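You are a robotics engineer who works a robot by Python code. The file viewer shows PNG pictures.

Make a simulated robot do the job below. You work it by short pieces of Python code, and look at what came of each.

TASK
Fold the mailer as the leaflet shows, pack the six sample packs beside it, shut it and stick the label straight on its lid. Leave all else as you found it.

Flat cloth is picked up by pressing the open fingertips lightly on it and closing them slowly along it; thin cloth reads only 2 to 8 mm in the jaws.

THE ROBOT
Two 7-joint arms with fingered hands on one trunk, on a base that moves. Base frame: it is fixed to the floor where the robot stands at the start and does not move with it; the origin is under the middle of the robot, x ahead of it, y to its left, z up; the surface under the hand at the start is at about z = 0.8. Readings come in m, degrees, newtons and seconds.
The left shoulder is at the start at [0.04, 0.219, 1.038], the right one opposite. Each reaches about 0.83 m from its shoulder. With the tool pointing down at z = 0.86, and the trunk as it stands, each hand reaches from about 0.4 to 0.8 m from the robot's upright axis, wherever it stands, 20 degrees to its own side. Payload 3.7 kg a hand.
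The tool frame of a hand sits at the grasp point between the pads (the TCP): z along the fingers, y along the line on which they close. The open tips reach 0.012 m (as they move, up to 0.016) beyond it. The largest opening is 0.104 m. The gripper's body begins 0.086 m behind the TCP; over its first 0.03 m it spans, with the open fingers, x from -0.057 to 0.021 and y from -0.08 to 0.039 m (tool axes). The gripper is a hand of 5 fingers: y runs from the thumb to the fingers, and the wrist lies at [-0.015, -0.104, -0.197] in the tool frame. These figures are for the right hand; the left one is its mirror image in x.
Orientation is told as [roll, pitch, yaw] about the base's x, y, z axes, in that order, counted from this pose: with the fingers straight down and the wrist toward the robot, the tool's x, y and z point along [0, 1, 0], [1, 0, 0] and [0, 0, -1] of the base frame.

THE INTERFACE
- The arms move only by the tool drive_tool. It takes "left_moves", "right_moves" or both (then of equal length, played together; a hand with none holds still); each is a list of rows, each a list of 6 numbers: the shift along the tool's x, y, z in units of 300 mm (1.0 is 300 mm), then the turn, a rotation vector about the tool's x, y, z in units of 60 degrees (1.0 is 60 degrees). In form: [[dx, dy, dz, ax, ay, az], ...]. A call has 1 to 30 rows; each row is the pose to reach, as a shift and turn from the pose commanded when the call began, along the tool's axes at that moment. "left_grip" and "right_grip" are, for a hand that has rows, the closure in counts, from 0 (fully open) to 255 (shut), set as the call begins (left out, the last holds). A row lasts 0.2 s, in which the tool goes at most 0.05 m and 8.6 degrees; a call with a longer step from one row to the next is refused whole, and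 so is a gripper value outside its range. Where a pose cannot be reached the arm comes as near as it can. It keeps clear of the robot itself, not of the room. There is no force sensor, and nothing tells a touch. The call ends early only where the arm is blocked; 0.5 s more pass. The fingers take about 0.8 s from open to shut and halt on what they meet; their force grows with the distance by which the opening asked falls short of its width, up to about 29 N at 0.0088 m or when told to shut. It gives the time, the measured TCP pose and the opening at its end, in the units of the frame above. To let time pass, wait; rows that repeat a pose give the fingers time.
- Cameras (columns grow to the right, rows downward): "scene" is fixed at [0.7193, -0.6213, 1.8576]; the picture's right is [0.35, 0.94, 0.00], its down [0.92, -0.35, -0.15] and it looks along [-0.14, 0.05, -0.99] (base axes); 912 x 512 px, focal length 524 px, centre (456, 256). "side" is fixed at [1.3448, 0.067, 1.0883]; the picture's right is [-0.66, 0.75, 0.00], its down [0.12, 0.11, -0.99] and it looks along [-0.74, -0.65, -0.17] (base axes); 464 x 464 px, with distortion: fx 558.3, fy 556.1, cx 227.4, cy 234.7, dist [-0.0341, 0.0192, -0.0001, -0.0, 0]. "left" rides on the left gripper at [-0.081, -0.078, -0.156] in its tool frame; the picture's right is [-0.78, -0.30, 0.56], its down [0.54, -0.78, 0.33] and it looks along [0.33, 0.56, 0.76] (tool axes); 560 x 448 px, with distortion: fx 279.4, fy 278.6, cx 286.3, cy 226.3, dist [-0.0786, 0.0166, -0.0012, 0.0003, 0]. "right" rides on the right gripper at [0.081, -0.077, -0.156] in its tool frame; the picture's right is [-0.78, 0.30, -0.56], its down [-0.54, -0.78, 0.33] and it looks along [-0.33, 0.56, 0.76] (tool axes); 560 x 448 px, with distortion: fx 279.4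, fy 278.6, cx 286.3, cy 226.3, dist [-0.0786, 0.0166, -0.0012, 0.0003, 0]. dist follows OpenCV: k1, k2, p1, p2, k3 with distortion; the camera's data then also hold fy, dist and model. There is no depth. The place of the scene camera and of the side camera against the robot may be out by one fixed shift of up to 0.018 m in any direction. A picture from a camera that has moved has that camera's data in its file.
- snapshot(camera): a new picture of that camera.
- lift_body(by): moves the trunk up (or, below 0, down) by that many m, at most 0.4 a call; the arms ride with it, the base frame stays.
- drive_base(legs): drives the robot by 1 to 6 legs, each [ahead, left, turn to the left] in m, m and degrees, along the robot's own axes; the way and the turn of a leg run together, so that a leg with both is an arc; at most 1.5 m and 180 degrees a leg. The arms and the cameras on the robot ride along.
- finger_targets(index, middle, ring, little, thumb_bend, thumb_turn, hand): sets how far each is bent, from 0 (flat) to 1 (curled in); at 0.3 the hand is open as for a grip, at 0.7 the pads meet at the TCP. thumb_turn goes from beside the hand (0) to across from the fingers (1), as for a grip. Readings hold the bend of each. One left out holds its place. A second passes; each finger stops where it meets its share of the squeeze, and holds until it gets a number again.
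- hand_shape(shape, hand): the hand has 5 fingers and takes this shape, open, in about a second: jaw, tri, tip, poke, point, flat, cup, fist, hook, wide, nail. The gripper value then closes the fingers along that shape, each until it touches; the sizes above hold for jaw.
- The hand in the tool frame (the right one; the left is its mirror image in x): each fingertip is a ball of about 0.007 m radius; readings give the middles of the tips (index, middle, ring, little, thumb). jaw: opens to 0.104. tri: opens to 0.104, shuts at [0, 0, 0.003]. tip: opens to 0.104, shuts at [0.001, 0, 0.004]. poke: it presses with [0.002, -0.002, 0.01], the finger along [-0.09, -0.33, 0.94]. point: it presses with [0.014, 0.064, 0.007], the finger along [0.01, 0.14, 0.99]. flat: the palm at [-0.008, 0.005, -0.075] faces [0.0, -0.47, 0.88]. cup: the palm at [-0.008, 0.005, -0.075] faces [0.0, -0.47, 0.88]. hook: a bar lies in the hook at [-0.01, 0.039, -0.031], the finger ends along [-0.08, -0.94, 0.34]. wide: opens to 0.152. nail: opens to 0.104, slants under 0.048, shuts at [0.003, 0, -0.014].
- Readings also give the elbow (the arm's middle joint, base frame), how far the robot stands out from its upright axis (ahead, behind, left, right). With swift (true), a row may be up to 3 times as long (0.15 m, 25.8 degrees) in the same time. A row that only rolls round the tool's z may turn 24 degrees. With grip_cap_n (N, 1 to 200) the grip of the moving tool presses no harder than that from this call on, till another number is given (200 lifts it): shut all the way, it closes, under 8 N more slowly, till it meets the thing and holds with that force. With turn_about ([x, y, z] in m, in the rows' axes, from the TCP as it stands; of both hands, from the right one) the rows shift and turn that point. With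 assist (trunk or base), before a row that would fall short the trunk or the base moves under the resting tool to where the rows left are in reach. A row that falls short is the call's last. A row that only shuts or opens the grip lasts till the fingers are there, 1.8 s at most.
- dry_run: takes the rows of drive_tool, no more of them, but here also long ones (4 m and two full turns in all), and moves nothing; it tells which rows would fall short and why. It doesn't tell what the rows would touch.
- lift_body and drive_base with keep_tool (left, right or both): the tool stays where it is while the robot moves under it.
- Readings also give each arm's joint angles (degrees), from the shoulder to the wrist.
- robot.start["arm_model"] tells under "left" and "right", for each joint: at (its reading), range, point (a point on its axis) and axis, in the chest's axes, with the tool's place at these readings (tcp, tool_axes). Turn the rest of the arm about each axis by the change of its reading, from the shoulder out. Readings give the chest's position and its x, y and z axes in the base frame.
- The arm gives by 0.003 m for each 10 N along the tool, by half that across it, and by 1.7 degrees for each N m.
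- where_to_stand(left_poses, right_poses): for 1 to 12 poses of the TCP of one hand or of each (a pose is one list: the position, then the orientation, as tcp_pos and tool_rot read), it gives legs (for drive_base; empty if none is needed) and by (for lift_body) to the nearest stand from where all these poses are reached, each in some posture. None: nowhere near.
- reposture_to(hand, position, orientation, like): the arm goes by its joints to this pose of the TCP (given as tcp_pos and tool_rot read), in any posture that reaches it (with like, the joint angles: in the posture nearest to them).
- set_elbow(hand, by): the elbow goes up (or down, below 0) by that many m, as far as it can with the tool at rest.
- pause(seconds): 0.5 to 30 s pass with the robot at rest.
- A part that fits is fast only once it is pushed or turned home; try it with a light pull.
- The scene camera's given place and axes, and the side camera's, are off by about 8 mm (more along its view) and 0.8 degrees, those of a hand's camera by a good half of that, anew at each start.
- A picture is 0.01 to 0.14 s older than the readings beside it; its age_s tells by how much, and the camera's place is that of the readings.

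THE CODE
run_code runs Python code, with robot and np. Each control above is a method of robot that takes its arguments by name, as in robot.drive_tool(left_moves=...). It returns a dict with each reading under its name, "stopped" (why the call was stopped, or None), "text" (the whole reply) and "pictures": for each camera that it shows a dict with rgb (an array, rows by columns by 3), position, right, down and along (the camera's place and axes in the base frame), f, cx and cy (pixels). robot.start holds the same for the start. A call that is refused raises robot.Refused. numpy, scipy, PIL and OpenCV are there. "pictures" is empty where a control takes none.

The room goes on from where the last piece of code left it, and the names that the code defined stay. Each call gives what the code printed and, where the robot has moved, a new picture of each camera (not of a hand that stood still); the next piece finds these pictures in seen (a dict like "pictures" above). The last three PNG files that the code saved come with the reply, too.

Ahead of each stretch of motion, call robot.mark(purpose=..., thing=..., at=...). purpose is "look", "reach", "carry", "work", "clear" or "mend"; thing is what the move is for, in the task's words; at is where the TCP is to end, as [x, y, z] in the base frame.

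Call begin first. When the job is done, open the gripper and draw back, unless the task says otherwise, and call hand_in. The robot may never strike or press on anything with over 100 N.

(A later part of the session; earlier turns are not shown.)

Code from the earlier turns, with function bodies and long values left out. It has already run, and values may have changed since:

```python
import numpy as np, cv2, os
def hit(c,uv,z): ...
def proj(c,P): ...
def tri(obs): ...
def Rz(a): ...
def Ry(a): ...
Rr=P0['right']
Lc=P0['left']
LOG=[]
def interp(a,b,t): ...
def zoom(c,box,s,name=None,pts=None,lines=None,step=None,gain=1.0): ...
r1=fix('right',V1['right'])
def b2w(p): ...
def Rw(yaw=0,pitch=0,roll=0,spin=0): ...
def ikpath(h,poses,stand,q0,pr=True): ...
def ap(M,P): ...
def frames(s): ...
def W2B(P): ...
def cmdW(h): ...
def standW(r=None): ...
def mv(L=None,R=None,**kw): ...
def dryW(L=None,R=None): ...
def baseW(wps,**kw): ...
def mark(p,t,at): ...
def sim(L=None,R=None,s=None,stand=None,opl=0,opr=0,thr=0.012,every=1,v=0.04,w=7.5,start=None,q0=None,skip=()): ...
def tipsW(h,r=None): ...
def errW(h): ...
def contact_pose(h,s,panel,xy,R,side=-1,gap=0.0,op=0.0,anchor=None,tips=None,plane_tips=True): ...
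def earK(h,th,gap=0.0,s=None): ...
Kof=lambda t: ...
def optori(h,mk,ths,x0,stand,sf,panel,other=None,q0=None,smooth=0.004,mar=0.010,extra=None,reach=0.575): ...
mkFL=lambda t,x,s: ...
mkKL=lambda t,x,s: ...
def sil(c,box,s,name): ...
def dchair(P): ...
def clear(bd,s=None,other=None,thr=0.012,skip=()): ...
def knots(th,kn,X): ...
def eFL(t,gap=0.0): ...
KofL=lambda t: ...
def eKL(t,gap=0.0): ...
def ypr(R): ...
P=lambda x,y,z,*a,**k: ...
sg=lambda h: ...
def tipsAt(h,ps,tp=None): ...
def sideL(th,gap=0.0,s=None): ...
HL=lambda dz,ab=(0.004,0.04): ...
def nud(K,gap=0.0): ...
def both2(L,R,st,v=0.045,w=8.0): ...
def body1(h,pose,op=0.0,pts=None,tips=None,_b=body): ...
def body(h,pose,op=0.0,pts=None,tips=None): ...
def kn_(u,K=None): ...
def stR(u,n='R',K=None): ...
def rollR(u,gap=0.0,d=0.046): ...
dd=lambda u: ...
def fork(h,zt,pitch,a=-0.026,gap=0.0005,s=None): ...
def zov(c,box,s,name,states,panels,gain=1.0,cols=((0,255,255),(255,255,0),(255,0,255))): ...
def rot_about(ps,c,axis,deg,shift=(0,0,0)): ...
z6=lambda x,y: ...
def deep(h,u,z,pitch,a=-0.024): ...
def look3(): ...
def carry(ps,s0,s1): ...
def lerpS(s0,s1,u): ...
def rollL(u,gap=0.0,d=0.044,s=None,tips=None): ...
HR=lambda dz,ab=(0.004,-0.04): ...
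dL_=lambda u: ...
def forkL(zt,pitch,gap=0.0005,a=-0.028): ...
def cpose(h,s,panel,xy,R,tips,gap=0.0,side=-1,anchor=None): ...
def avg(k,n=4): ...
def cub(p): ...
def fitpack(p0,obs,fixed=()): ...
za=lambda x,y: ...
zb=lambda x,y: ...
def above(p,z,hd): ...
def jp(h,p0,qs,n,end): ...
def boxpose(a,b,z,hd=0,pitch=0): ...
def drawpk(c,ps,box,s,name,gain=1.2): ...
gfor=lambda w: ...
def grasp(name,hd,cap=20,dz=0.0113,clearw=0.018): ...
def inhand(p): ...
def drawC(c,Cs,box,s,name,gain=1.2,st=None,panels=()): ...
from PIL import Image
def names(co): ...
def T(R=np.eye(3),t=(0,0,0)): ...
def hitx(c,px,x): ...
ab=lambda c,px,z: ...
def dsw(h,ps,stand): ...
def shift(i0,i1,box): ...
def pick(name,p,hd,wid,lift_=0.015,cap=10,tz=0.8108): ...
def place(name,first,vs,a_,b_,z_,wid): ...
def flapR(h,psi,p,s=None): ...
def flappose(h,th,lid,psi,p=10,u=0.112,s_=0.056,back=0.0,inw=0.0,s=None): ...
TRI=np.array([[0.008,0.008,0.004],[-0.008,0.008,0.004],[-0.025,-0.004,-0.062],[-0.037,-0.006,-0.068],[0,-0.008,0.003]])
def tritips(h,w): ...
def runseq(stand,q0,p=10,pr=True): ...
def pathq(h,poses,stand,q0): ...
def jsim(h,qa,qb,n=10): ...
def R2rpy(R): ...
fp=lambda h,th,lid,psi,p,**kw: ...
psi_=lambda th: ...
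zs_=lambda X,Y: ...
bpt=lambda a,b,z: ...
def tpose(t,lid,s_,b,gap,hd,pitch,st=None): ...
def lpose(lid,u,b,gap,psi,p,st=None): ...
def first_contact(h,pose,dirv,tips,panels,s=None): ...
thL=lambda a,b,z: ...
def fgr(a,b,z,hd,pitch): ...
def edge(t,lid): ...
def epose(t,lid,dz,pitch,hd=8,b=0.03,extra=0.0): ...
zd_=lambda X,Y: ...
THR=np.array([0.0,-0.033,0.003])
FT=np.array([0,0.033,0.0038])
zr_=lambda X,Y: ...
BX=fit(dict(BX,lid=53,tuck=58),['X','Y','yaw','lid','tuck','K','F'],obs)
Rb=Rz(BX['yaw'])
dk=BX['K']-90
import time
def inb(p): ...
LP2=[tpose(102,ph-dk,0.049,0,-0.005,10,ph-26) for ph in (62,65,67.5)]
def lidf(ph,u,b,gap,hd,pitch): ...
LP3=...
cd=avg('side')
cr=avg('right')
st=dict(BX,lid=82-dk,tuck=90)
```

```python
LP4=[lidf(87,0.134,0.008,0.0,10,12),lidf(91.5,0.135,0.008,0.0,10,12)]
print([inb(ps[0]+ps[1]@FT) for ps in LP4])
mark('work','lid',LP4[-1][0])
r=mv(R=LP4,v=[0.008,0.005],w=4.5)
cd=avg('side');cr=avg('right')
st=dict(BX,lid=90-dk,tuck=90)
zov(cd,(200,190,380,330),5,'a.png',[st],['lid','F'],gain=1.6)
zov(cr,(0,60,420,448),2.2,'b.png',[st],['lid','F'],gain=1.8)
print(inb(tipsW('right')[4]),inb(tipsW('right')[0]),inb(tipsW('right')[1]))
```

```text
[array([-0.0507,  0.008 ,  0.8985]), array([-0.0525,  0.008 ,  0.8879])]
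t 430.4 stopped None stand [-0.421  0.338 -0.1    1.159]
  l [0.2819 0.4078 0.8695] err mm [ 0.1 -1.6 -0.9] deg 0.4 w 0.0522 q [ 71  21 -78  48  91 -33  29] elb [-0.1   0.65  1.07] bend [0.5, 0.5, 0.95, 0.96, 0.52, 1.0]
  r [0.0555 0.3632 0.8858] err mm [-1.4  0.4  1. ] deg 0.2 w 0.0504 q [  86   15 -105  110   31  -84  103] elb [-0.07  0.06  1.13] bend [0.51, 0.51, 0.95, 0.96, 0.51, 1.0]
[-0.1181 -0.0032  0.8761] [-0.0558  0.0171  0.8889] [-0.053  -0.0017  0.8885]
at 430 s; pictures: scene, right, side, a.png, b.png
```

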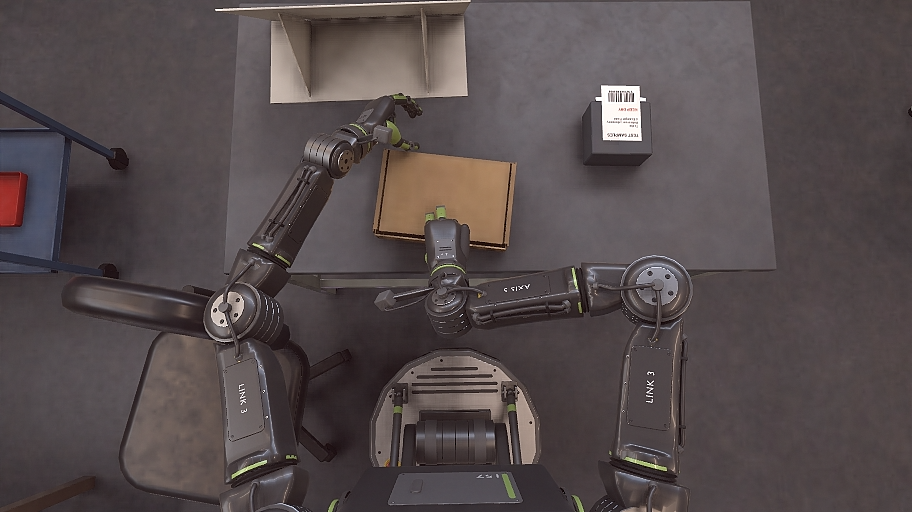

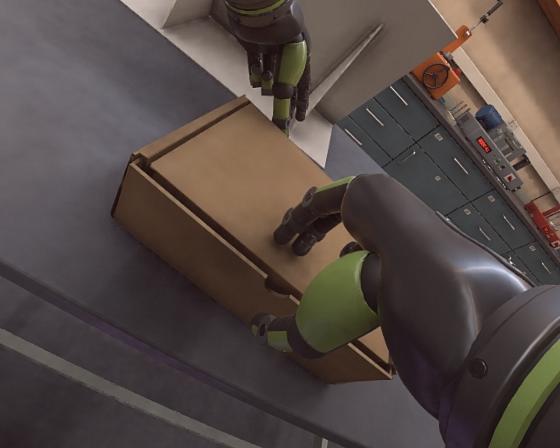

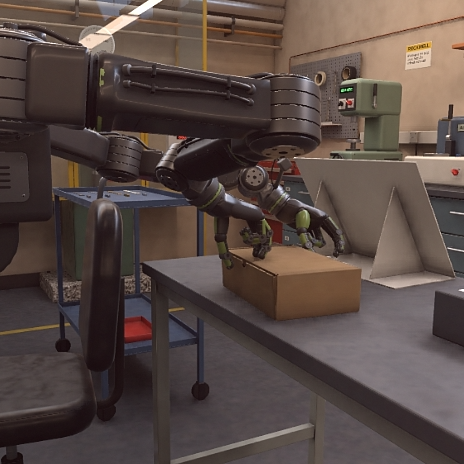

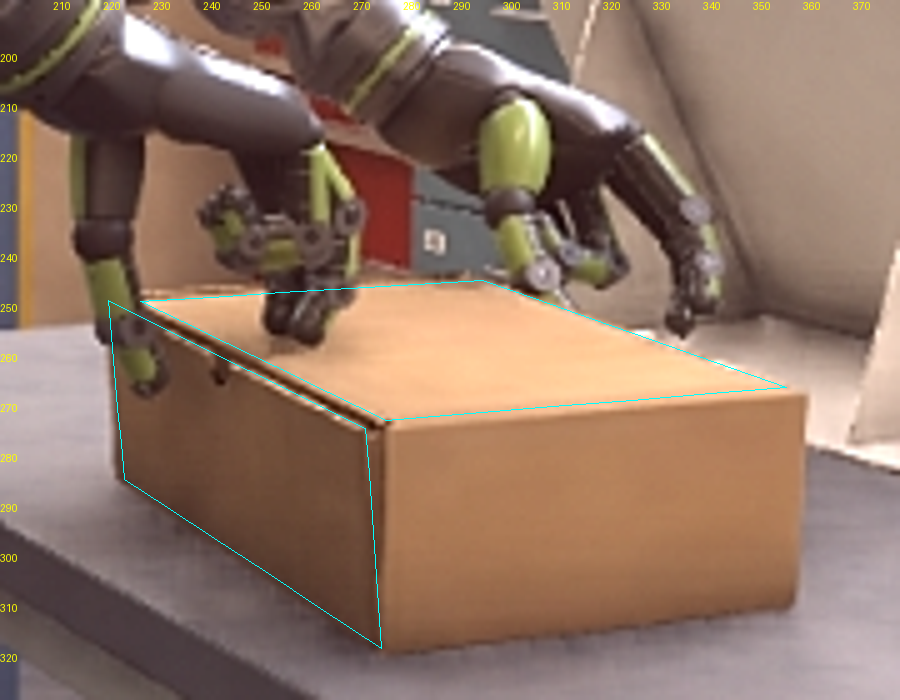

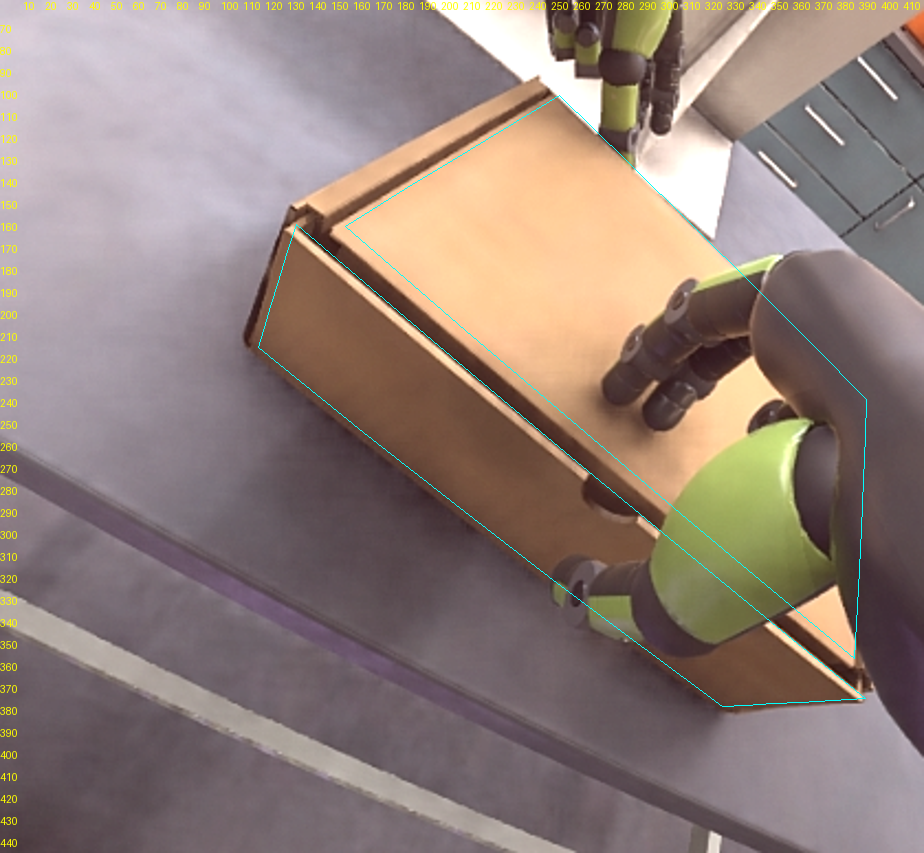

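```python
import os,glob
print(os.getcwd());print(sorted(glob.glob('*.png'),key=os.path.getmtime))
pics={k:v for k,v in globals().items() if isinstance(v,dict) and 'rgb' in v}
for k,v in pics.items(): print(k,v['rgb'].shape,b2w(v['position']).round(2) if 'position' in v else None)
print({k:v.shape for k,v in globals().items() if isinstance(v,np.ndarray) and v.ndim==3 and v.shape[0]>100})
print(len(LOG))
cs=avg('scene',8);zoom(cs,(570,70,670,180),9,'a.png',step=10)
```

```text
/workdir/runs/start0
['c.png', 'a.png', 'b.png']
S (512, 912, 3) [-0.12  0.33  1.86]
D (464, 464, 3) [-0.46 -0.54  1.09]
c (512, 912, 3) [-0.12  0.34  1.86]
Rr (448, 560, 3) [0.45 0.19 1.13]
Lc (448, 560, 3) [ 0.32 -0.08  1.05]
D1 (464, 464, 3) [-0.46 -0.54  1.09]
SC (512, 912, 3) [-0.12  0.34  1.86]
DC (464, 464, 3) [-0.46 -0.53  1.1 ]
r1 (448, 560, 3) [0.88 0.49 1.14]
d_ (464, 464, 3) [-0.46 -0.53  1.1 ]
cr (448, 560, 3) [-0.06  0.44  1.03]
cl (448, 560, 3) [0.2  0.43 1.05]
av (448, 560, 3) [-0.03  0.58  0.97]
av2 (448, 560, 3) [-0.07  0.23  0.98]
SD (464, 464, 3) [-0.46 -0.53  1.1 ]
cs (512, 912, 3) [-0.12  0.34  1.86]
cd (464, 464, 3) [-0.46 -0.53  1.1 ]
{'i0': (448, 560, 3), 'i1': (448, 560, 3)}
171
at 430 s; pictures: a.png
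```

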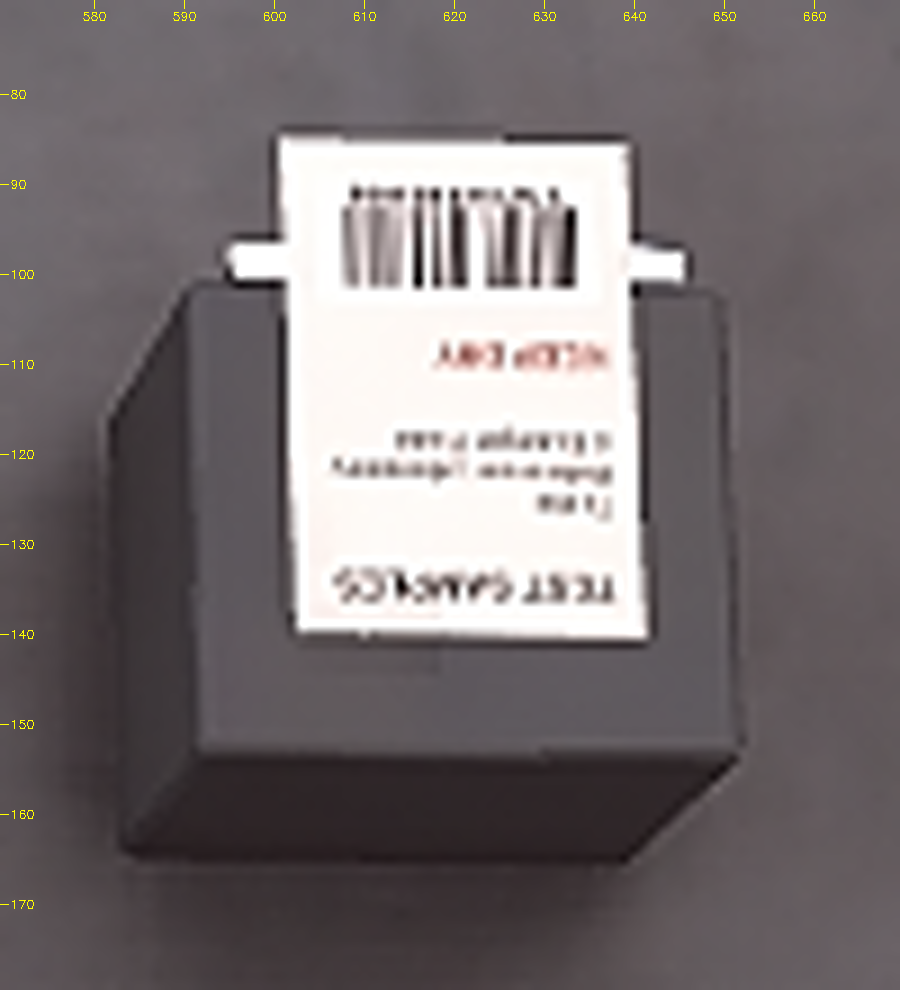

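```python
cands=[]
Lp=W2B(np.array([[0.34,0,0.879]]))
for i,r_ in enumerate(LOG):
    for k,c_ in (r_.get('pictures') or {}).items():
        if k in('left','right'):
            d=Lp[0]-np.array(c_['position']);z=d@np.array(c_['along'])
            if z>0.05 and z/np.linalg.norm(d)>0.6:
                uv=proj(c_,Lp)[0]
                if 20<uv[0]<540 and 20<uv[1]<428: cands.append((round(float(np.linalg.norm(d)),3),i,k,uv.round(),b2w(c_['position']).round(2)))
for x in sorted(cands,key=lambda x:x[0])[:15]: print(x)
Image.fromarray(np.hstack([Rr['rgb'],Lc['rgb']])).save('a.png')
Image.fromarray(r1['rgb']).resize((1120,896),Image.BICUBIC).save('b.png')
```

```text
at 430 s; pictures: a.png, b.png
```

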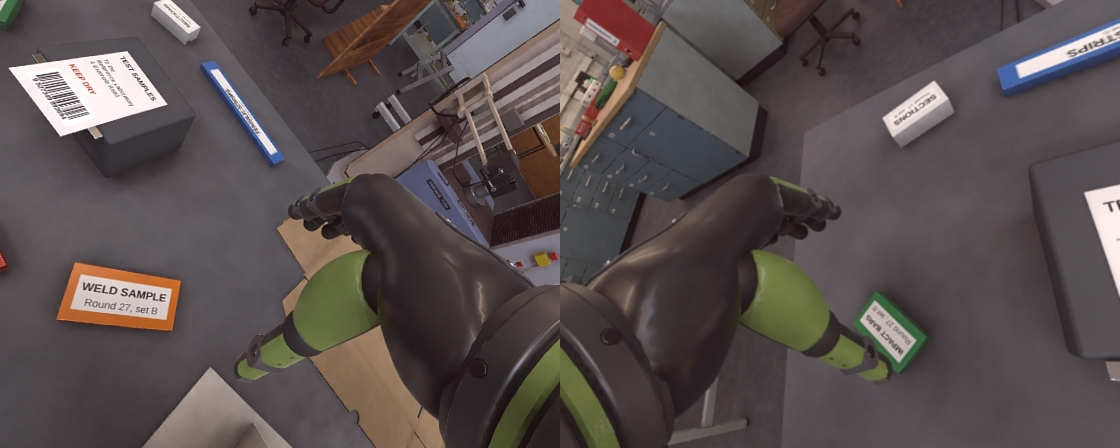

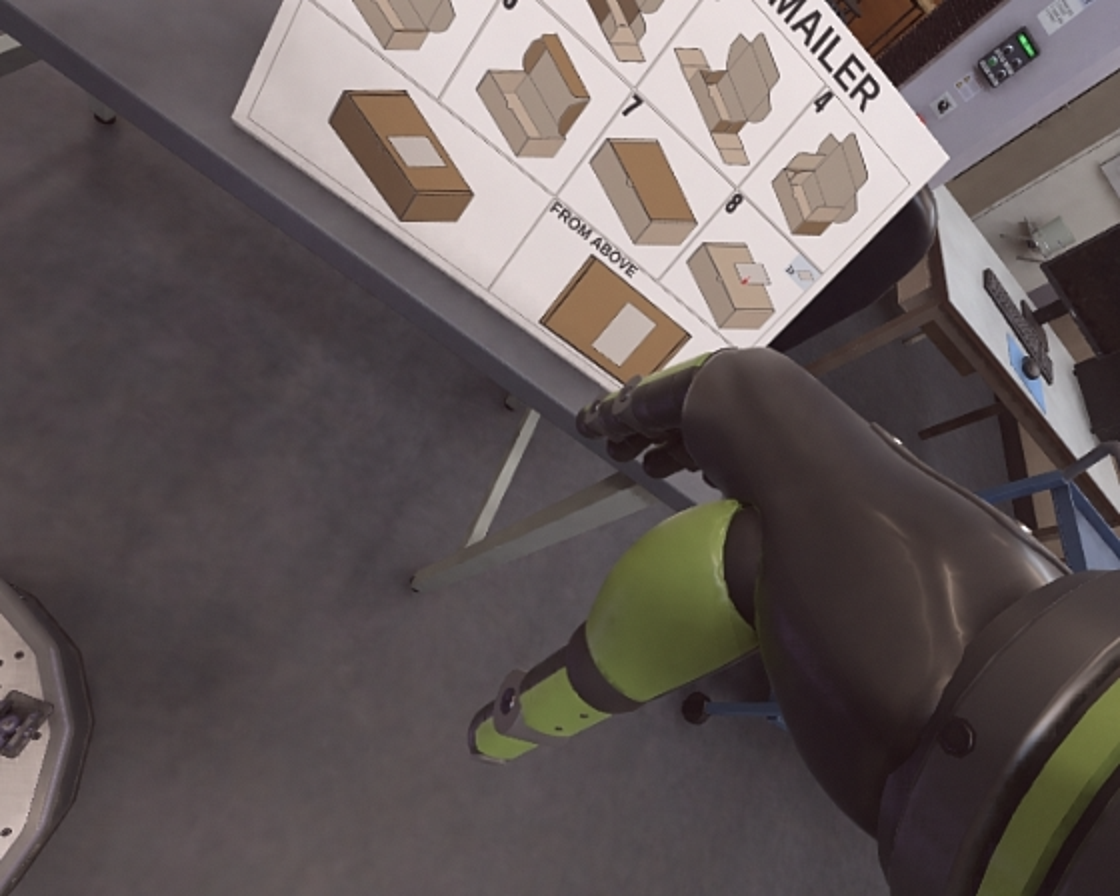

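```python
zoom(r1,(330,100,430,180),10,'a.png',step=10)
zoom(Rr,(0,20,210,190),5,'b.png',gain=1.2)
cd=avg('side',6);zoom(cd,(404,270,464,370),9,'c.png',gain=1.6,step=10)
```

```text
at 430 s; pictures: a.png, b.png, c.png
```

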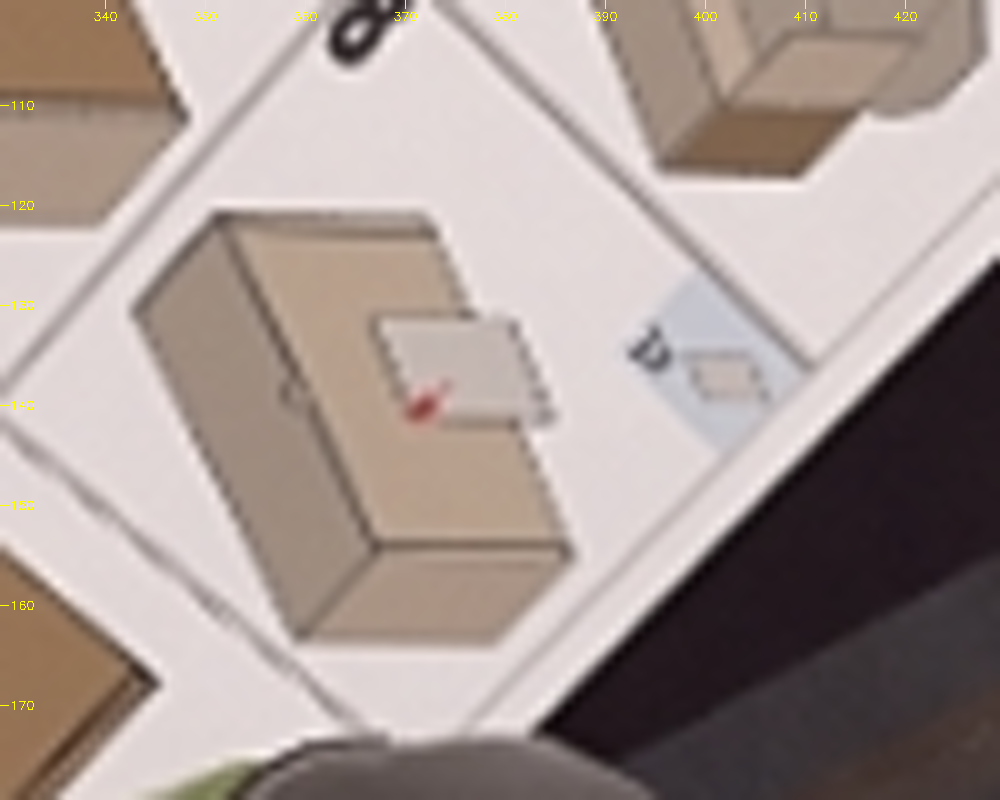

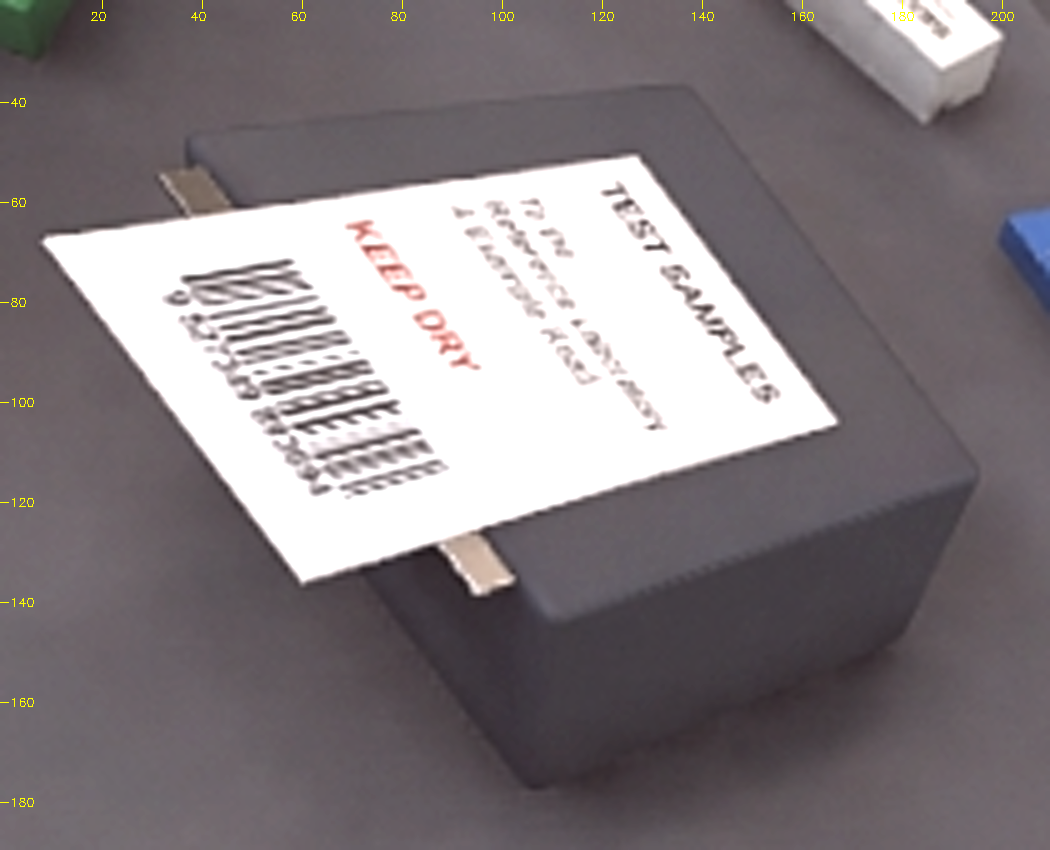

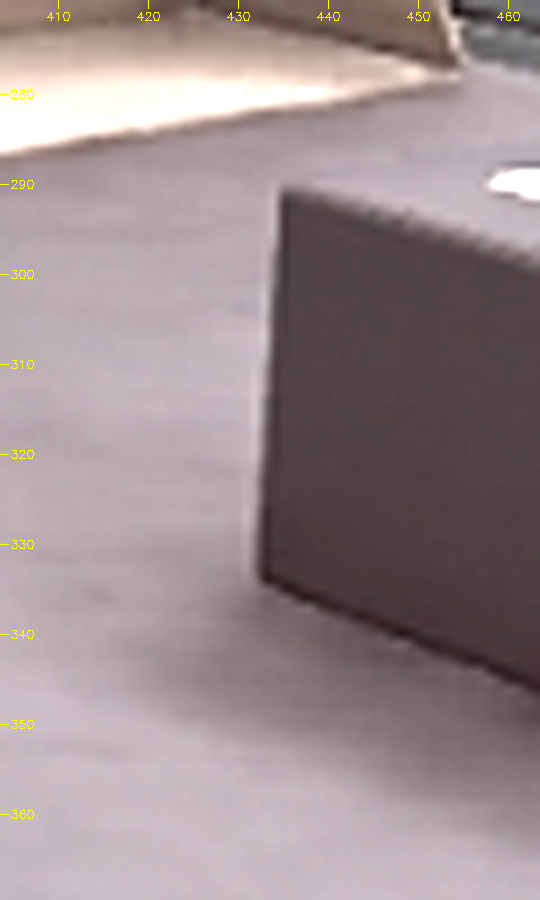

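```python
for h in ('right','left'):
    am=robot.start['arm_model'][h]
    print([ (j['range']) for j in (am['joints'] if isinstance(am,dict) and 'joints' in am else am)] if 0 else am if h=='right' else '')
print(TRI)
zs=lambda X,Y:(570+X/9-0.5,70+Y/9-0.5); zr=lambda X,Y:(X/5-0.5,20+Y/5-0.5)
prs={'Lb':((629,143),(41,239)),'La':((278,137),(302,583)),'Ld':((296,631),(838,423)),'Lc':((649,639),(638,155)),'barRf':((685,250),(160,175)),'barRn':((686,283),(208,168)),'barLf':((228,241),(478,596)),'barLn':((230,280),(514,579)),'bodyRf':((723,293),(186,137)),'bodyLf':((190,290),(548,622)),'bodyLn':((200,750),(978,472)),'bodyRn':((742,752),(690,86))}
LAB={}
for k,(a_,b_) in prs.items():
    p_,e_=tri([(cs,zs(*a_)),(Rr,zr(*b_))]);LAB[k]=b2w(p_);print(k,LAB[k].round(4),e_, b2w(hit(cs,zs(*a_),0.879)).round(4))
```

```text
{'at': [38.65, 131.1, -26.57, 133.57, 110.8, -47.3, 24.66], 'range': [[-66.0, 170.0], [-23.0, 147.0], [-147.0, 147.0], [2.0, 144.0], [-164.0, 164.0], [-115.0, 115.0], [-172.0, 172.0]], 'point': [[0.0396, -0.1487, 0.0009], [0.0396, -0.2173, 0.001], [0.0005, -0.2889, 0.05], [-0.0726, -0.4619, 0.1701], [0.0223, -0.4481, 0.1686], [0.2097, -0.3872, 0.1407], [0.2429, -0.3873, 0.0968]], 'axis': [[0.0, -1.0, 0.0018], [-0.7807, -0.0011, -0.6249], [-0.4108, -0.7527, 0.5145], [-0.0721, 0.5894, 0.8046], [0.9416, 0.3062, -0.14], [0.333, -0.9081, 0.2537], [0.6023, -0.0022, -0.7983]], 'slides': [False, False, False, False, False, False, False], 'tcp': [0.3143, -0.3727, -0.0565], 'tool_axes': [[0.0, 1.0, -0.0027], [1.0, 0.0, 0.0006], [0.0006, -0.0027, -1.0]]}

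[[ 0.008  0.008  0.004]
 [-0.008  0.008  0.004]
 [-0.025 -0.004 -0.062]
 [-0.037 -0.006 -0.068]
 [ 0.    -0.008  0.003]]
Lb [ 0.3626 -0.04    0.8771] [0.0025, 0.0025] [ 0.3634 -0.0415  0.879 ]
La [0.3655 0.0373 0.8785] [0.0011, 0.0011] [0.3658 0.0364 0.879 ]
Ld [0.2518 0.0395 0.8762] [0.0015, 0.0015] [0.2513 0.0389 0.879 ]
Lc [ 0.2483 -0.037   0.8761] [0.0023, 0.0023] [ 0.2484 -0.0382  0.879 ]
barRf [ 0.3378 -0.051   0.8755] [0.0028, 0.0028] [ 0.3381 -0.0522  0.879 ]
barRn [ 0.3299 -0.0504  0.8761] [0.0028, 0.0028] [ 0.3304 -0.0519  0.879 ]
barLf [0.3419 0.0496 0.8771] [0.0013, 0.0013] [0.3416 0.0488 0.879 ]
barLn [0.3337 0.0487 0.8756] [0.0008, 0.0008] [0.3325 0.0489 0.879 ]
bodyRf [ 0.3284 -0.0595  0.874 ] [0.0027, 0.0027] [ 0.328 -0.06   0.879]
bodyLf [0.3326 0.0572 0.8728] [0.0011, 0.0011] [0.3302 0.0579 0.879 ]
bodyLn [0.2264 0.0606 0.873 ] [0.001, 0.001] [0.2246 0.0613 0.879 ]
bodyRn [ 0.2224 -0.0553  0.8747] [0.0031, 0.0031] [ 0.2225 -0.0567  0.879 ]
at 430 s; pictures: none, as the robot has not moved
```

```python
def thumbup(psi,tau=0):
    a_,t_=np.radians([psi,tau]);z=np.array([np.cos(a_)*np.cos(t_),np.sin(a_)*np.cos(t_),-np.sin(t_)]);y=np.array([-np.cos(a_)*np.sin(t_),-np.sin(a_)*np.sin(t_),-np.cos(t_)])
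    return np.c_[np.cross(y,z),y,z]
QR=np.array(robot.start['arm_model']['right']['range']);QL=np.array(robot.start['arm_model']['left']['range']);print(QL)
rng=np.random.default_rng(0)
def sols(h,ps,stand,n=14):
    Q_=QR if h=='right' else QL;out=[]
    for _ in range(n):
        q0=Q_[:,0]+(Q_[:,1]-Q_[:,0])*rng.uniform(0.15,0.85,7)
        (q_,e_,pt),=ikpath(h,[ps],stand,q0,False)
        if e_<0.002: out.append((q_,np.minimum(q_-Q_[:,0],Q_[:,1]-q_).min(),pt))
    return sorted(out,key=lambda x:-x[1])
t0=time.time()
for psi in (100,120,135):
  for stand_ in [(-0.26,0.05,0,1.15),(-0.26,0.05,25,1.15),(-0.26,0.05,25,1.05),(-0.26,0.0,40,1.15)]:
    ps=(np.array([0.353,-0.012,0.877]),thumbup(psi,0));s_=sols('right',ps,stand_,8)
    print(psi,stand_,round(dsw('right',ps,stand_),3),[(x[0].round().astype(int).tolist(),round(x[1])) for x in s_[:2]])
print(time.time()-t0)
```

```text
[[ -66.  170.]
 [ -23.  147.]
 [-147.  147.]
 [   2.  144.]
 [-164.  164.]
 [-115.  115.]
 [-172.  172.]]
100 (-0.26, 0.05, 0, 1.15) 0.618 []
100 (-0.26, 0.05, 25, 1.15) 0.538 [([31, 37, 1, 64, -95, 97, -82], 18), ([92, 58, -132, 64, -5, 60, -113], 15)]
100 (-0.26, 0.05, 25, 1.05) 0.516 [([53, 64, -48, 73, -56, 78, -77], 37), ([48, 61, -37, 73, -62, 82, -74], 33)]
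100 (-0.26, 0.0, 40, 1.15) 0.497 [([3, 55, 8, 79, -75, 80, -77], 35), ([8, 45, 20, 79, -89, 91, -76], 24)]
120 (-0.26, 0.05, 0, 1.15) 0.681 []
120 (-0.26, 0.05, 25, 1.15) 0.599 [([66, 44, -72, 31, -50, 96, -113], 19), ([58, 40, -41, 31, -75, 103, -110], 12)]
120 (-0.26, 0.05, 25, 1.05) 0.578 [([81, 53, -89, 46, -38, 95, -104], 20), ([80, 53, -85, 46, 140, -96, 77], 19)]
120 (-0.26, 0.0, 40, 1.15) 0.557 [([34, 62, -31, 56, -60, 91, -101], 24), ([31, 59, -22, 56, -66, 94, -99], 21)]
135 (-0.26, 0.05, 0, 1.15) 0.722 []
135 (-0.26, 0.05, 25, 1.15) 0.638 []
135 (-0.26, 0.05, 25, 1.05) 0.619 []
135 (-0.26, 0.0, 40, 1.15) 0.597 [([78, 54, -119, 33, -16, 97, -130], 18), ([69, 56, -93, 33, -35, 99, -125], 16)]
5.1932456493377686
at 430 s; pictures: none, as the robot has not moved
```

```python
LYAW=np.degrees(np.arctan2(*(((LAB['La']+LAB['Lb'])-(LAB['Lc']+LAB['Ld']))[[1,0]])));LC=(LAB['La']+LAB['Lb']+LAB['Lc']+LAB['Ld'])/4;LC[2]=0.877
print(LYAW,LC)
LL,LWd=0.114,0.076
Tlab=T(Rz(LYAW),LC)
def pickpose(psi,u=0.0455,v=-0.023,dz=0.001):
    R_=thumbup(psi);return (ap(Tlab,[u,v,dz])[0]-R_@np.array([0,0,0.0035]),R_)
def labT(theta,a=0.001,b=-0.019,up=0.0,zl=0.8835):
    "label frame with its near end on the lid and the far end raised by theta"
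    return T(Rz(BX['yaw']),bpt(a-LL/2,b,zl+up))@T(Ry(-theta))@T(np.eye(3),(LL/2,0,0))
def handfor(Tl,G): 
    M=Tl@G;return (M[:3,3],M[:3,:3])
for psi in (115,122):
  pk=pickpose(psi);G=np.linalg.inv(Tlab)@T(pk[1],pk[0]);pl=handfor(labT(25),G);print(pk[0],pl[0])
  for stand_ in [(-0.27,0.02,35,1.158),(-0.27,0.02,35,1.08),(-0.27,-0.02,45,1.158),(-0.27,0.04,45,1.158),(-0.27,0.04,45,1.08)]:
    for q0 in ([80,53,-85,46,140,-96,77],[50,60,-50,55,-50,92,-100]):
        o=ikpath('right',[pk]+[interp(pk,pl,t) for t in np.linspace(0.1,1,10)],stand_,np.array(q0,float),False)
        print(psi,stand_,'%.3f'%dsw('right',pk,stand_),o[0][0].round().astype(int),'%.3f'%o[0][1],o[-1][0].round().astype(int),'%.3f'%max(x[1] for x in o),'elb',o[0][2][3].round(2),o[-1][2][3].round(2))
```

```text
-1.3003161299914165 [ 0.3071 -0.      0.877 ]
[ 0.3535 -0.0272  0.878 ] [0.1728 0.3001 0.9284]
115 (-0.27, 0.02, 35, 1.158) 0.570 [ 57  64 -74  50 141 -83  71] 0.000 [ 49  39 -57 107  59 -56 152] 0.000 elb [ 0.16 -0.29  1.08] [ 0.16 -0.17  1.  ]
115 (-0.27, 0.02, 35, 1.158) 0.570 [  46   61  -51   50  -52   87 -104] 0.000 [  57   42  -68  107 -119   50  -24] 0.000 elb [ 0.15 -0.28  1.05] [ 0.18 -0.18  1.03]
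115 (-0.27, 0.02, 35, 1.08) 0.551 [ 67  70 -76  59 141 -85  80] 0.000 [ 53  36 -47 111  63 -70 153] 0.000 elb [ 0.15 -0.31  1.04] [ 0.17 -0.15  0.93]
115 (-0.27, 0.02, 35, 1.08) 0.551 [ 52  67 -50  59 -51  90 -95] 0.000 [  67   43  -66  111 -111   58  -21] 0.000 elb [ 0.15 -0.3   1.01] [ 0.19 -0.17  0.99]
115 (-0.27, -0.02, 45, 1.158) 0.545 [ 47  77 -72  61 150 -74  71] 0.000 [ 37  39 -40 110  53 -64 152] 0.000 elb [ 0.18 -0.31  1.1 ] [ 0.16 -0.16  0.97]
115 (-0.27, -0.02, 45, 1.158) 0.545 [  29   75  -44   61  -40   77 -105] 0.000 [  53   48  -62  110 -123   51  -17] 0.000 elb [ 0.17 -0.32  1.08] [ 0.2  -0.18  1.03]
115 (-0.27, 0.04, 45, 1.158) 0.556 [ 28  80 -51  57 148 -81  66] 0.000 [ 28  49 -34 119  57 -61 151] 0.000 elb [ 0.16 -0.27  1.1 ] [ 0.16 -0.17  0.98]
115 (-0.27, 0.04, 45, 1.158) 0.556 [  23   79  -45   57  -34   82 -113] 0.000 [  43   58  -54  119 -121   50  -20] 0.000 elb [ 0.16 -0.27  1.1 ] [ 0.19 -0.18  1.03]
115 (-0.27, 0.04, 45, 1.08) 0.536 [ 45  88 -64  65 150 -83  73] 0.000 [ 36  46 -26 122  62 -76 154] 0.000 elb [ 0.15 -0.29  1.07] [ 0.17 -0.14  0.91]
115 (-0.27, 0.04, 45, 1.08) 0.536 [  28   88  -46   65  -31   84 -106] 0.000 [  49   58  -46  122 -113   62  -19] 0.000 elb [ 0.15 -0.29  1.06] [ 0.2  -0.17  0.97]
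[ 0.3539 -0.027   0.878 ] [0.1732 0.3003 0.9285]
122 (-0.27, 0.02, 35, 1.158) 0.590 [ 62  58 -77  38 139 -92  65] 0.000 [ 70  43 -82 103  76 -45 147] 0.000 elb [ 0.17 -0.25  1.08] [ 0.19 -0.17  1.08]
122 (-0.27, 0.02, 35, 1.158) 0.590 [  54   56  -56   38  -55   96 -112] 0.000 [  61   42  -69  103 -108   52  -35] 0.000 elb [ 0.16 -0.25  1.05] [ 0.18 -0.17  1.04]
122 (-0.27, 0.02, 35, 1.08) 0.571 [ 71  64 -79  49 139 -94  74] 0.000 [ 79  44 -79 106  83 -52 149] 0.000 elb [ 0.17 -0.28  1.03] [ 0.2  -0.17  1.04]
122 (-0.27, 0.02, 35, 1.08) 0.571 [  59   62  -56   49  -53   98 -102] 0.000 [  70   42  -68  106 -101   59  -32] 0.000 elb [ 0.16 -0.28  1.01] [ 0.19 -0.16  1.01]
122 (-0.27, -0.02, 45, 1.158) 0.565 [ 52  72 -73  52 146 -84  67] 0.000 [ 56  48 -63 106  68 -53 150] 0.000 elb [ 0.19 -0.29  1.09] [ 0.21 -0.17  1.04]
122 (-0.27, -0.02, 45, 1.158) 0.565 [  37   69  -48   52  -46   87 -109] 0.000 [  57   48  -64  106 -112   52  -29] 0.000 elb [ 0.18 -0.29  1.07] [ 0.21 -0.17  1.04]
122 (-0.27, 0.04, 45, 1.158) 0.574 [ 48  76 -73  48 148 -89  60] 0.000 [ 52  60 -62 115  71 -49 149] 0.000 elb [ 0.18 -0.25  1.1 ] [ 0.2  -0.17  1.06]
122 (-0.27, 0.04, 45, 1.158) 0.574 [  33   73  -48   48  -42   92 -116] 0.000 [  48   58  -57  115 -110   51  -32] 0.000 elb [ 0.17 -0.25  1.08] [ 0.2  -0.17  1.05]
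122 (-0.27, 0.04, 45, 1.08) 0.555 [ 63  83 -79  57 147 -92  69] 0.000 [ 59  60 -56 118  78 -60 152] 0.000 elb [ 0.17 -0.27  1.06] [ 0.21 -0.16  1.  ]
122 (-0.27, 0.04, 45, 1.08) 0.555 [  38   81  -48   57  -40   94 -108] 0.000 [  56   59  -52  118 -103   62  -29] 0.000 elb [ 0.17 -0.27  1.04] [ 0.21 -0.16  0.99]
at 430 s; pictures: none, as the robot has not moved
```

```python
pr_,Rr_=cmdW('right');pl_,Rl_=cmdW('left')
up=np.array([0,0,1.])
wR=[(pr_+up*0.025,Rr_),(pr_+np.array([-0.012,-0.03,0.085]),Rr_)]
wL=[(pl_+up*0.035+Rb@np.array([0.003,0,0]),Rl_),(pl_+np.array([-0.01,0.03,0.10]),Rl_)]
sim(L=wL,R=wR,s=dict(BX,lid=91-dk,tuck=90),opl=0.5,opr=0.5,thr=0.02,v=0.03)
mark('clear','lid',wR[-1][0])
r=mv(L=wL,R=wR,v=[0.02,0.035])
BX.update(lid=90-dk,tuck=88)
cd=avg('side');cr=avg('right');cs=avg('scene');cl=avg('left')
zov(cd,(200,190,380,330),5,'a.png',[BX],['lid','F'],gain=1.6)
zov(cs,(360,135,530,265),6,'b.png',[BX],['lid','F'],gain=1.4)
```

```text
0 l [0.283 0.409 0.888] [ 73  21 -78  49  90 -34  32] K/tip:10 K/thumb:16 lid/tip:10 lid/thumb:16 | r [0.057 0.363 0.897] [  87   15 -104  111   32  -85  102] F/tip:19 lid/tip:12
1 l [0.285 0.409 0.905] [ 74  22 -78  50  89 -36  34] K/tip:20 lid/tip:20 | r [0.057 0.363 0.91 ] [  88   15 -103  111   34  -85  102] 
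2 l [0.281 0.419 0.927] [ 76  25 -78  54  89 -37  36]  | r [0.053 0.353 0.93 ] [  90   17 -102  114   37  -86  101] 
3 l [0.276 0.429 0.949] [ 78  27 -78  58  88 -39  38]  | r [0.049 0.343 0.95 ] [  93   19 -101  117   39  -87  101] 
4 l [0.272 0.439 0.97 ] [ 79  30 -77  60  89 -42  39]  | r [0.045 0.333 0.97 ] [  96   21 -100  119   42  -87  100] 
t 431.9 stopped None stand [-0.421  0.338 -0.1    1.164]
  l [0.2725 0.4379 0.9699] err mm [ 0.6 -1.5 -0.5] deg 0.4 w 0.0522 q [ 79  29 -77  60  89 -42  38] elb [-0.1   0.7   1.12] bend [0.5, 0.5, 0.95, 0.96, 0.52, 1.0]
  r [0.0436 0.3318 0.9693] err mm [-1.3 -1.  -0.5] deg 0.2 w 0.0501 q [ 94  22 -98 120  41 -89  99] elb [-0.08  0.02  1.19] bend [0.51, 0.51, 0.95, 0.96, 0.51, 1.0]
at 432 s; pictures: scene, right, left, side, a.png, b.png
```

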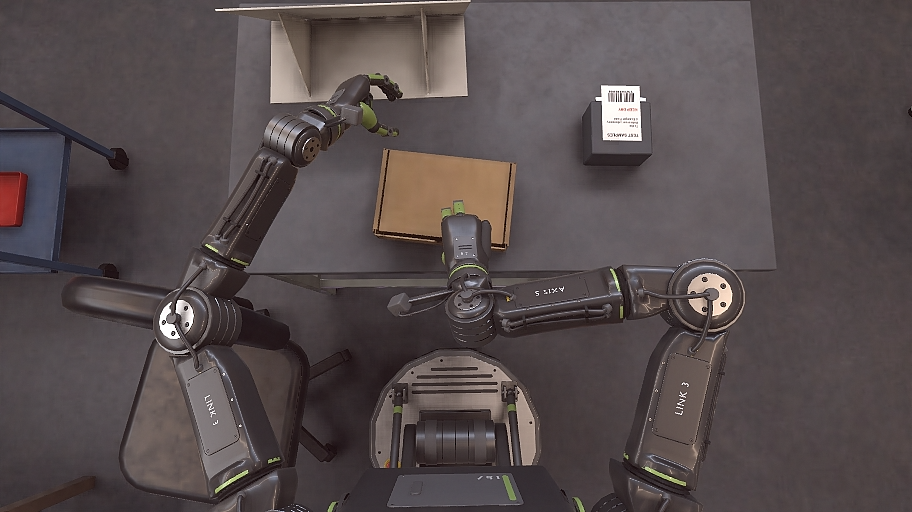

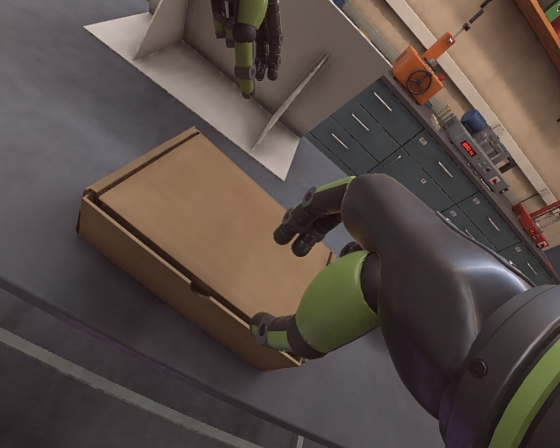

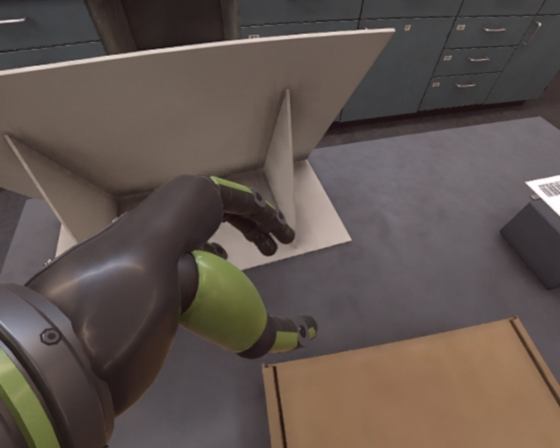

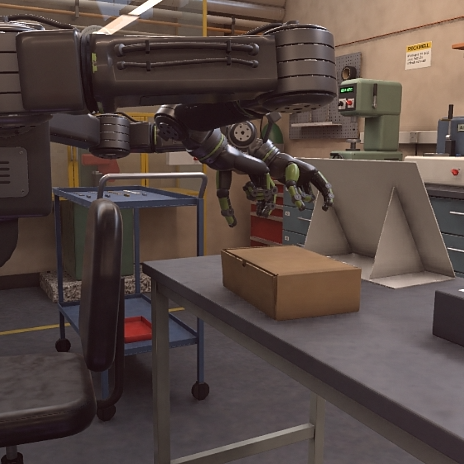

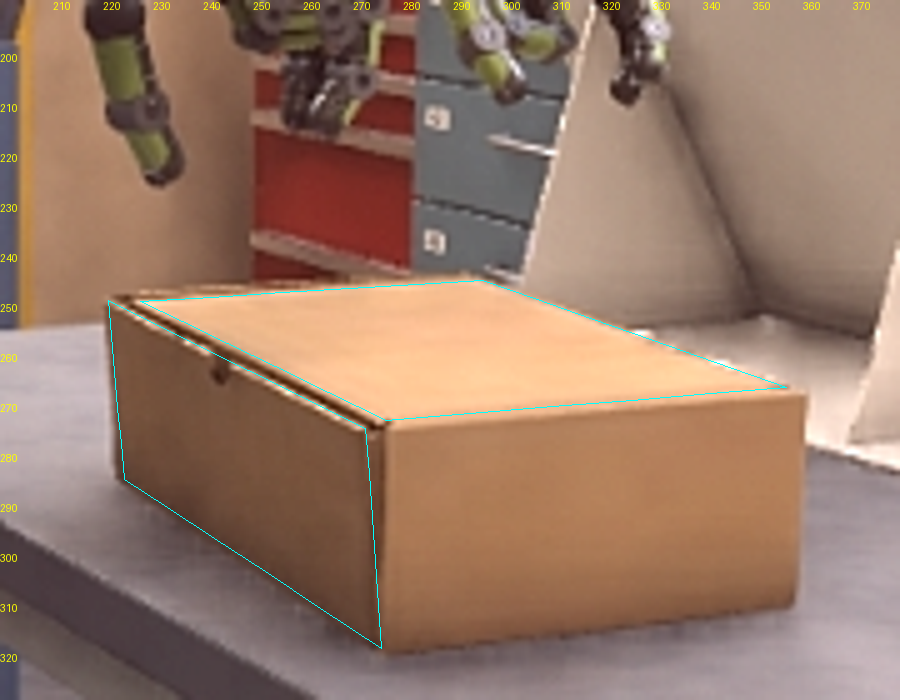

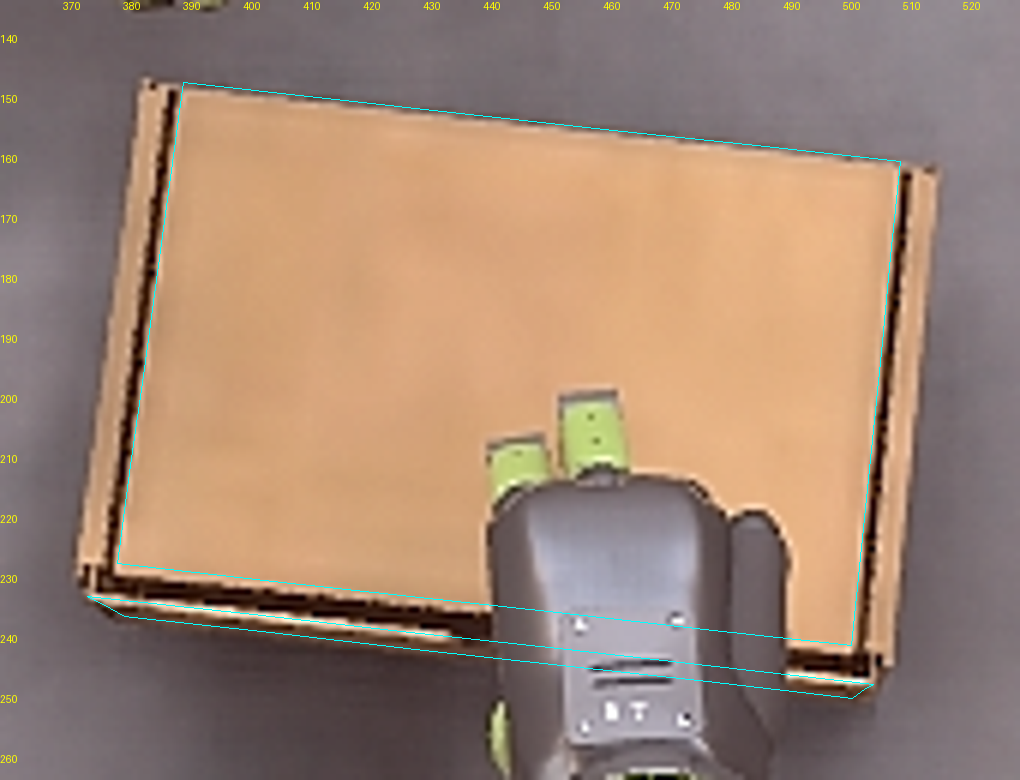

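```python
CB=dict(scene=cs,right=cr,left=cl,side=cd)   # pictures of the shut box
ST2=(-0.27,0.0,40.0,1.16)
def via_stand(ps,s_new,s_now):
    "W pose now that becomes ps after the base has gone to s_new"
    Rn=Rz(s_now[2]-s_new[2]);return (np.array([s_now[0],s_now[1],0])+Rn@(ps[0]-np.array([s_new[0],s_new[1],0])),Rn@ps[1])
PSI=118
pk=pickpose(PSI,u=0.0452)
preR=(pk[0]+np.array([0.0,-0.06,0.085]),pk[1])
rdyL=(np.array([0.0,0.41,0.98]),Rw(yaw=BX['yaw'],pitch=12))
sn=standW();aR=via_stand(preR,ST2,sn);aL=via_stand(rdyL,ST2,sn);print(aR[0],aL[0],dsw('right',preR,ST2),dsw('left',rdyL,ST2))
midR=interp(cmdW('right'),aR,0.5);midR=(midR[0]+np.array([0.02,0,0.02]),midR[1])
midL=interp(cmdW('left'),aL,0.5);midL=(midL[0]+np.array([0,0,0.01]),midL[1])
q=sim(L=[midL,aL],R=[midR,aR],s=BX,opl=0.5,opr=0.3,thr=0.04,v=0.04,every=2)
d=dryW(L=[midL,aL],R=[midR,aR])
```

```text
[-0.0001 -0.1304  0.963 ] [0.0499 0.4775 0.98  ] 0.5555631134379752 0.34733594263408624
0 l [0.26  0.442 0.972] [ 79  32 -77  65  87 -41  38]  | r [0.045 0.307 0.972] [ 93  28 -96 121  45 -86 100] 
2 l [0.235 0.446 0.975] [ 79  36 -78  73  85 -42  37]  | r [0.044 0.256 0.975] [ 91  41 -92 122  54 -80 101] 
4 l [0.21  0.45  0.979] [ 79  40 -78  80  83 -42  34]  | r [0.044 0.204 0.979] [ 90  53 -87 121  65 -74  99] 
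6 l [0.186 0.454 0.982] [ 79  44 -78  87  82 -43  32]  | r [0.043 0.153 0.983] [ 87  62 -84 116  78 -69  94] 
8 l [0.161 0.458 0.985] [ 79  47 -78  93  81 -44  29]  | r [0.042 0.101 0.986] [ 85  70 -82 109  92 -67  88] 
10 l [0.136 0.463 0.984] [ 79  50 -78  99  79 -44  25]  | r [0.033 0.05  0.981] [ 81  76 -81 101 106 -67  82] 
12 l [0.112 0.467 0.983] [ 79  54 -78 105  78 -44  22]  | r [ 0.024 -0.002  0.976] [ 77  80 -80  92 119 -71  77] 
14 l [0.087 0.471 0.982] [ 78  57 -78 110  77 -45  19]  | r [ 0.014 -0.053  0.971] [ 71  82 -78  80 131 -77  73] 
16 l [0.062 0.475 0.981] [ 78  60 -79 116  76 -45  15]  | r [ 0.005 -0.105  0.966] [ 63  81 -74  65 140 -86  72] 
17 l [0.05  0.477 0.98 ] [ 78  61 -79 119  76 -46  13]  | r [-0.    -0.13   0.963] [ 59  79 -70  57 143 -91  73] 
DRY: every row is in reach
at 432 s; pictures: scene, side
```

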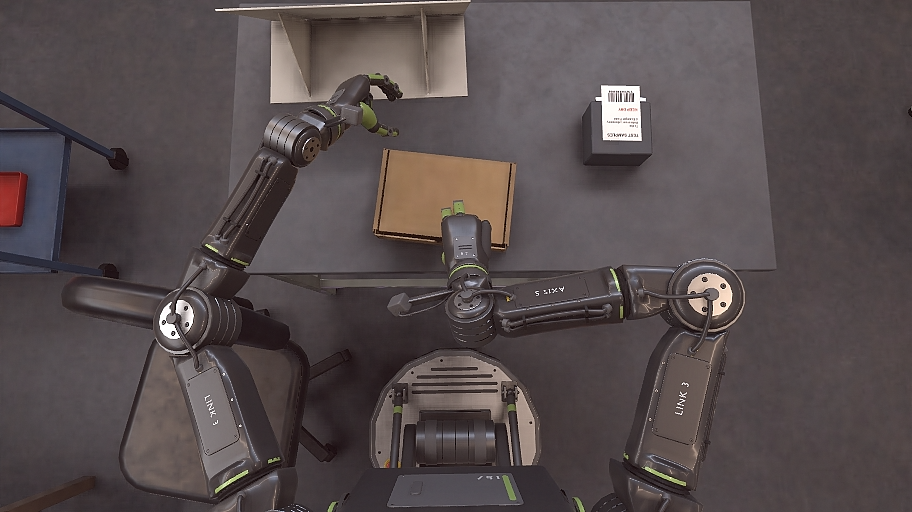

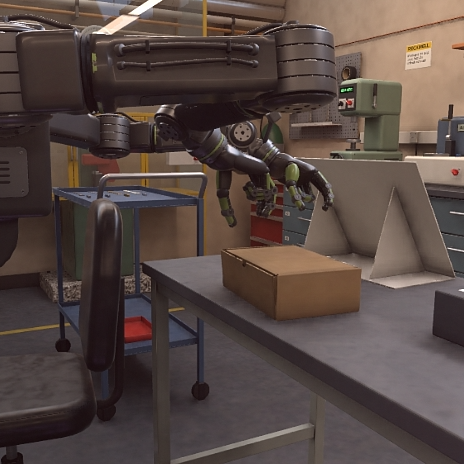

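```python
mark('reach','label',preR[0])
r=mv(L=[midL,aL],R=[midR,aR],v=0.045,w=8,gr=gfor(0.032))
if r['stopped'] is None and np.linalg.norm(errW('right')[0] if isinstance(errW('right'),tuple) else errW('right'))<0.01:
    r=baseW([ST2[:3]])
```

```text
t 436.6 stopped None stand [-0.421  0.335 -0.1    1.171]
  l [0.0484 0.4772 0.9802] err mm [-1.5 -0.3  0.2] deg 0.4 w 0.0522 q [ 77  61 -78 118  76 -45  12] elb [-0.22  0.83  1.14] bend [0.5, 0.5, 0.95, 0.96, 0.52, 1.0]
  r [-0.002  -0.1291  0.9629] err mm [-1.9  1.3 -0.1] deg 0.2 w 0.0296 q [ 63  80 -77  58 145 -89  72] elb [-0.31 -0.19  1.14] bend [0.58, 0.58, 0.95, 0.96, 0.59, 1.0]
legs [[0.032, -0.379, 40.1]]
t 439.9 stopped None stand [-0.263 -0.003 40.2    1.171]
  l [0.0058 0.4082 0.9815] err mm [0. 0. 0.] deg 0.0 w 0.0522 q [ 77  61 -78 118  76 -45  12] elb [-0.42  0.5   1.14] bend [0.5, 0.5, 0.95, 0.96, 0.52, 1.0]
  r [ 0.3569 -0.0892  0.9616] err mm [0. 0. 0.] deg 0.0 w 0.0296 q [ 63  80 -77  58 145 -89  72] elb [ 0.16 -0.33  1.14] bend [0.58, 0.58, 0.95, 0.96, 0.59, 1.0]
base uv [1.036  0.0027 0.    ] -139.8
at 440 s; pictures: scene, right, left, side
```

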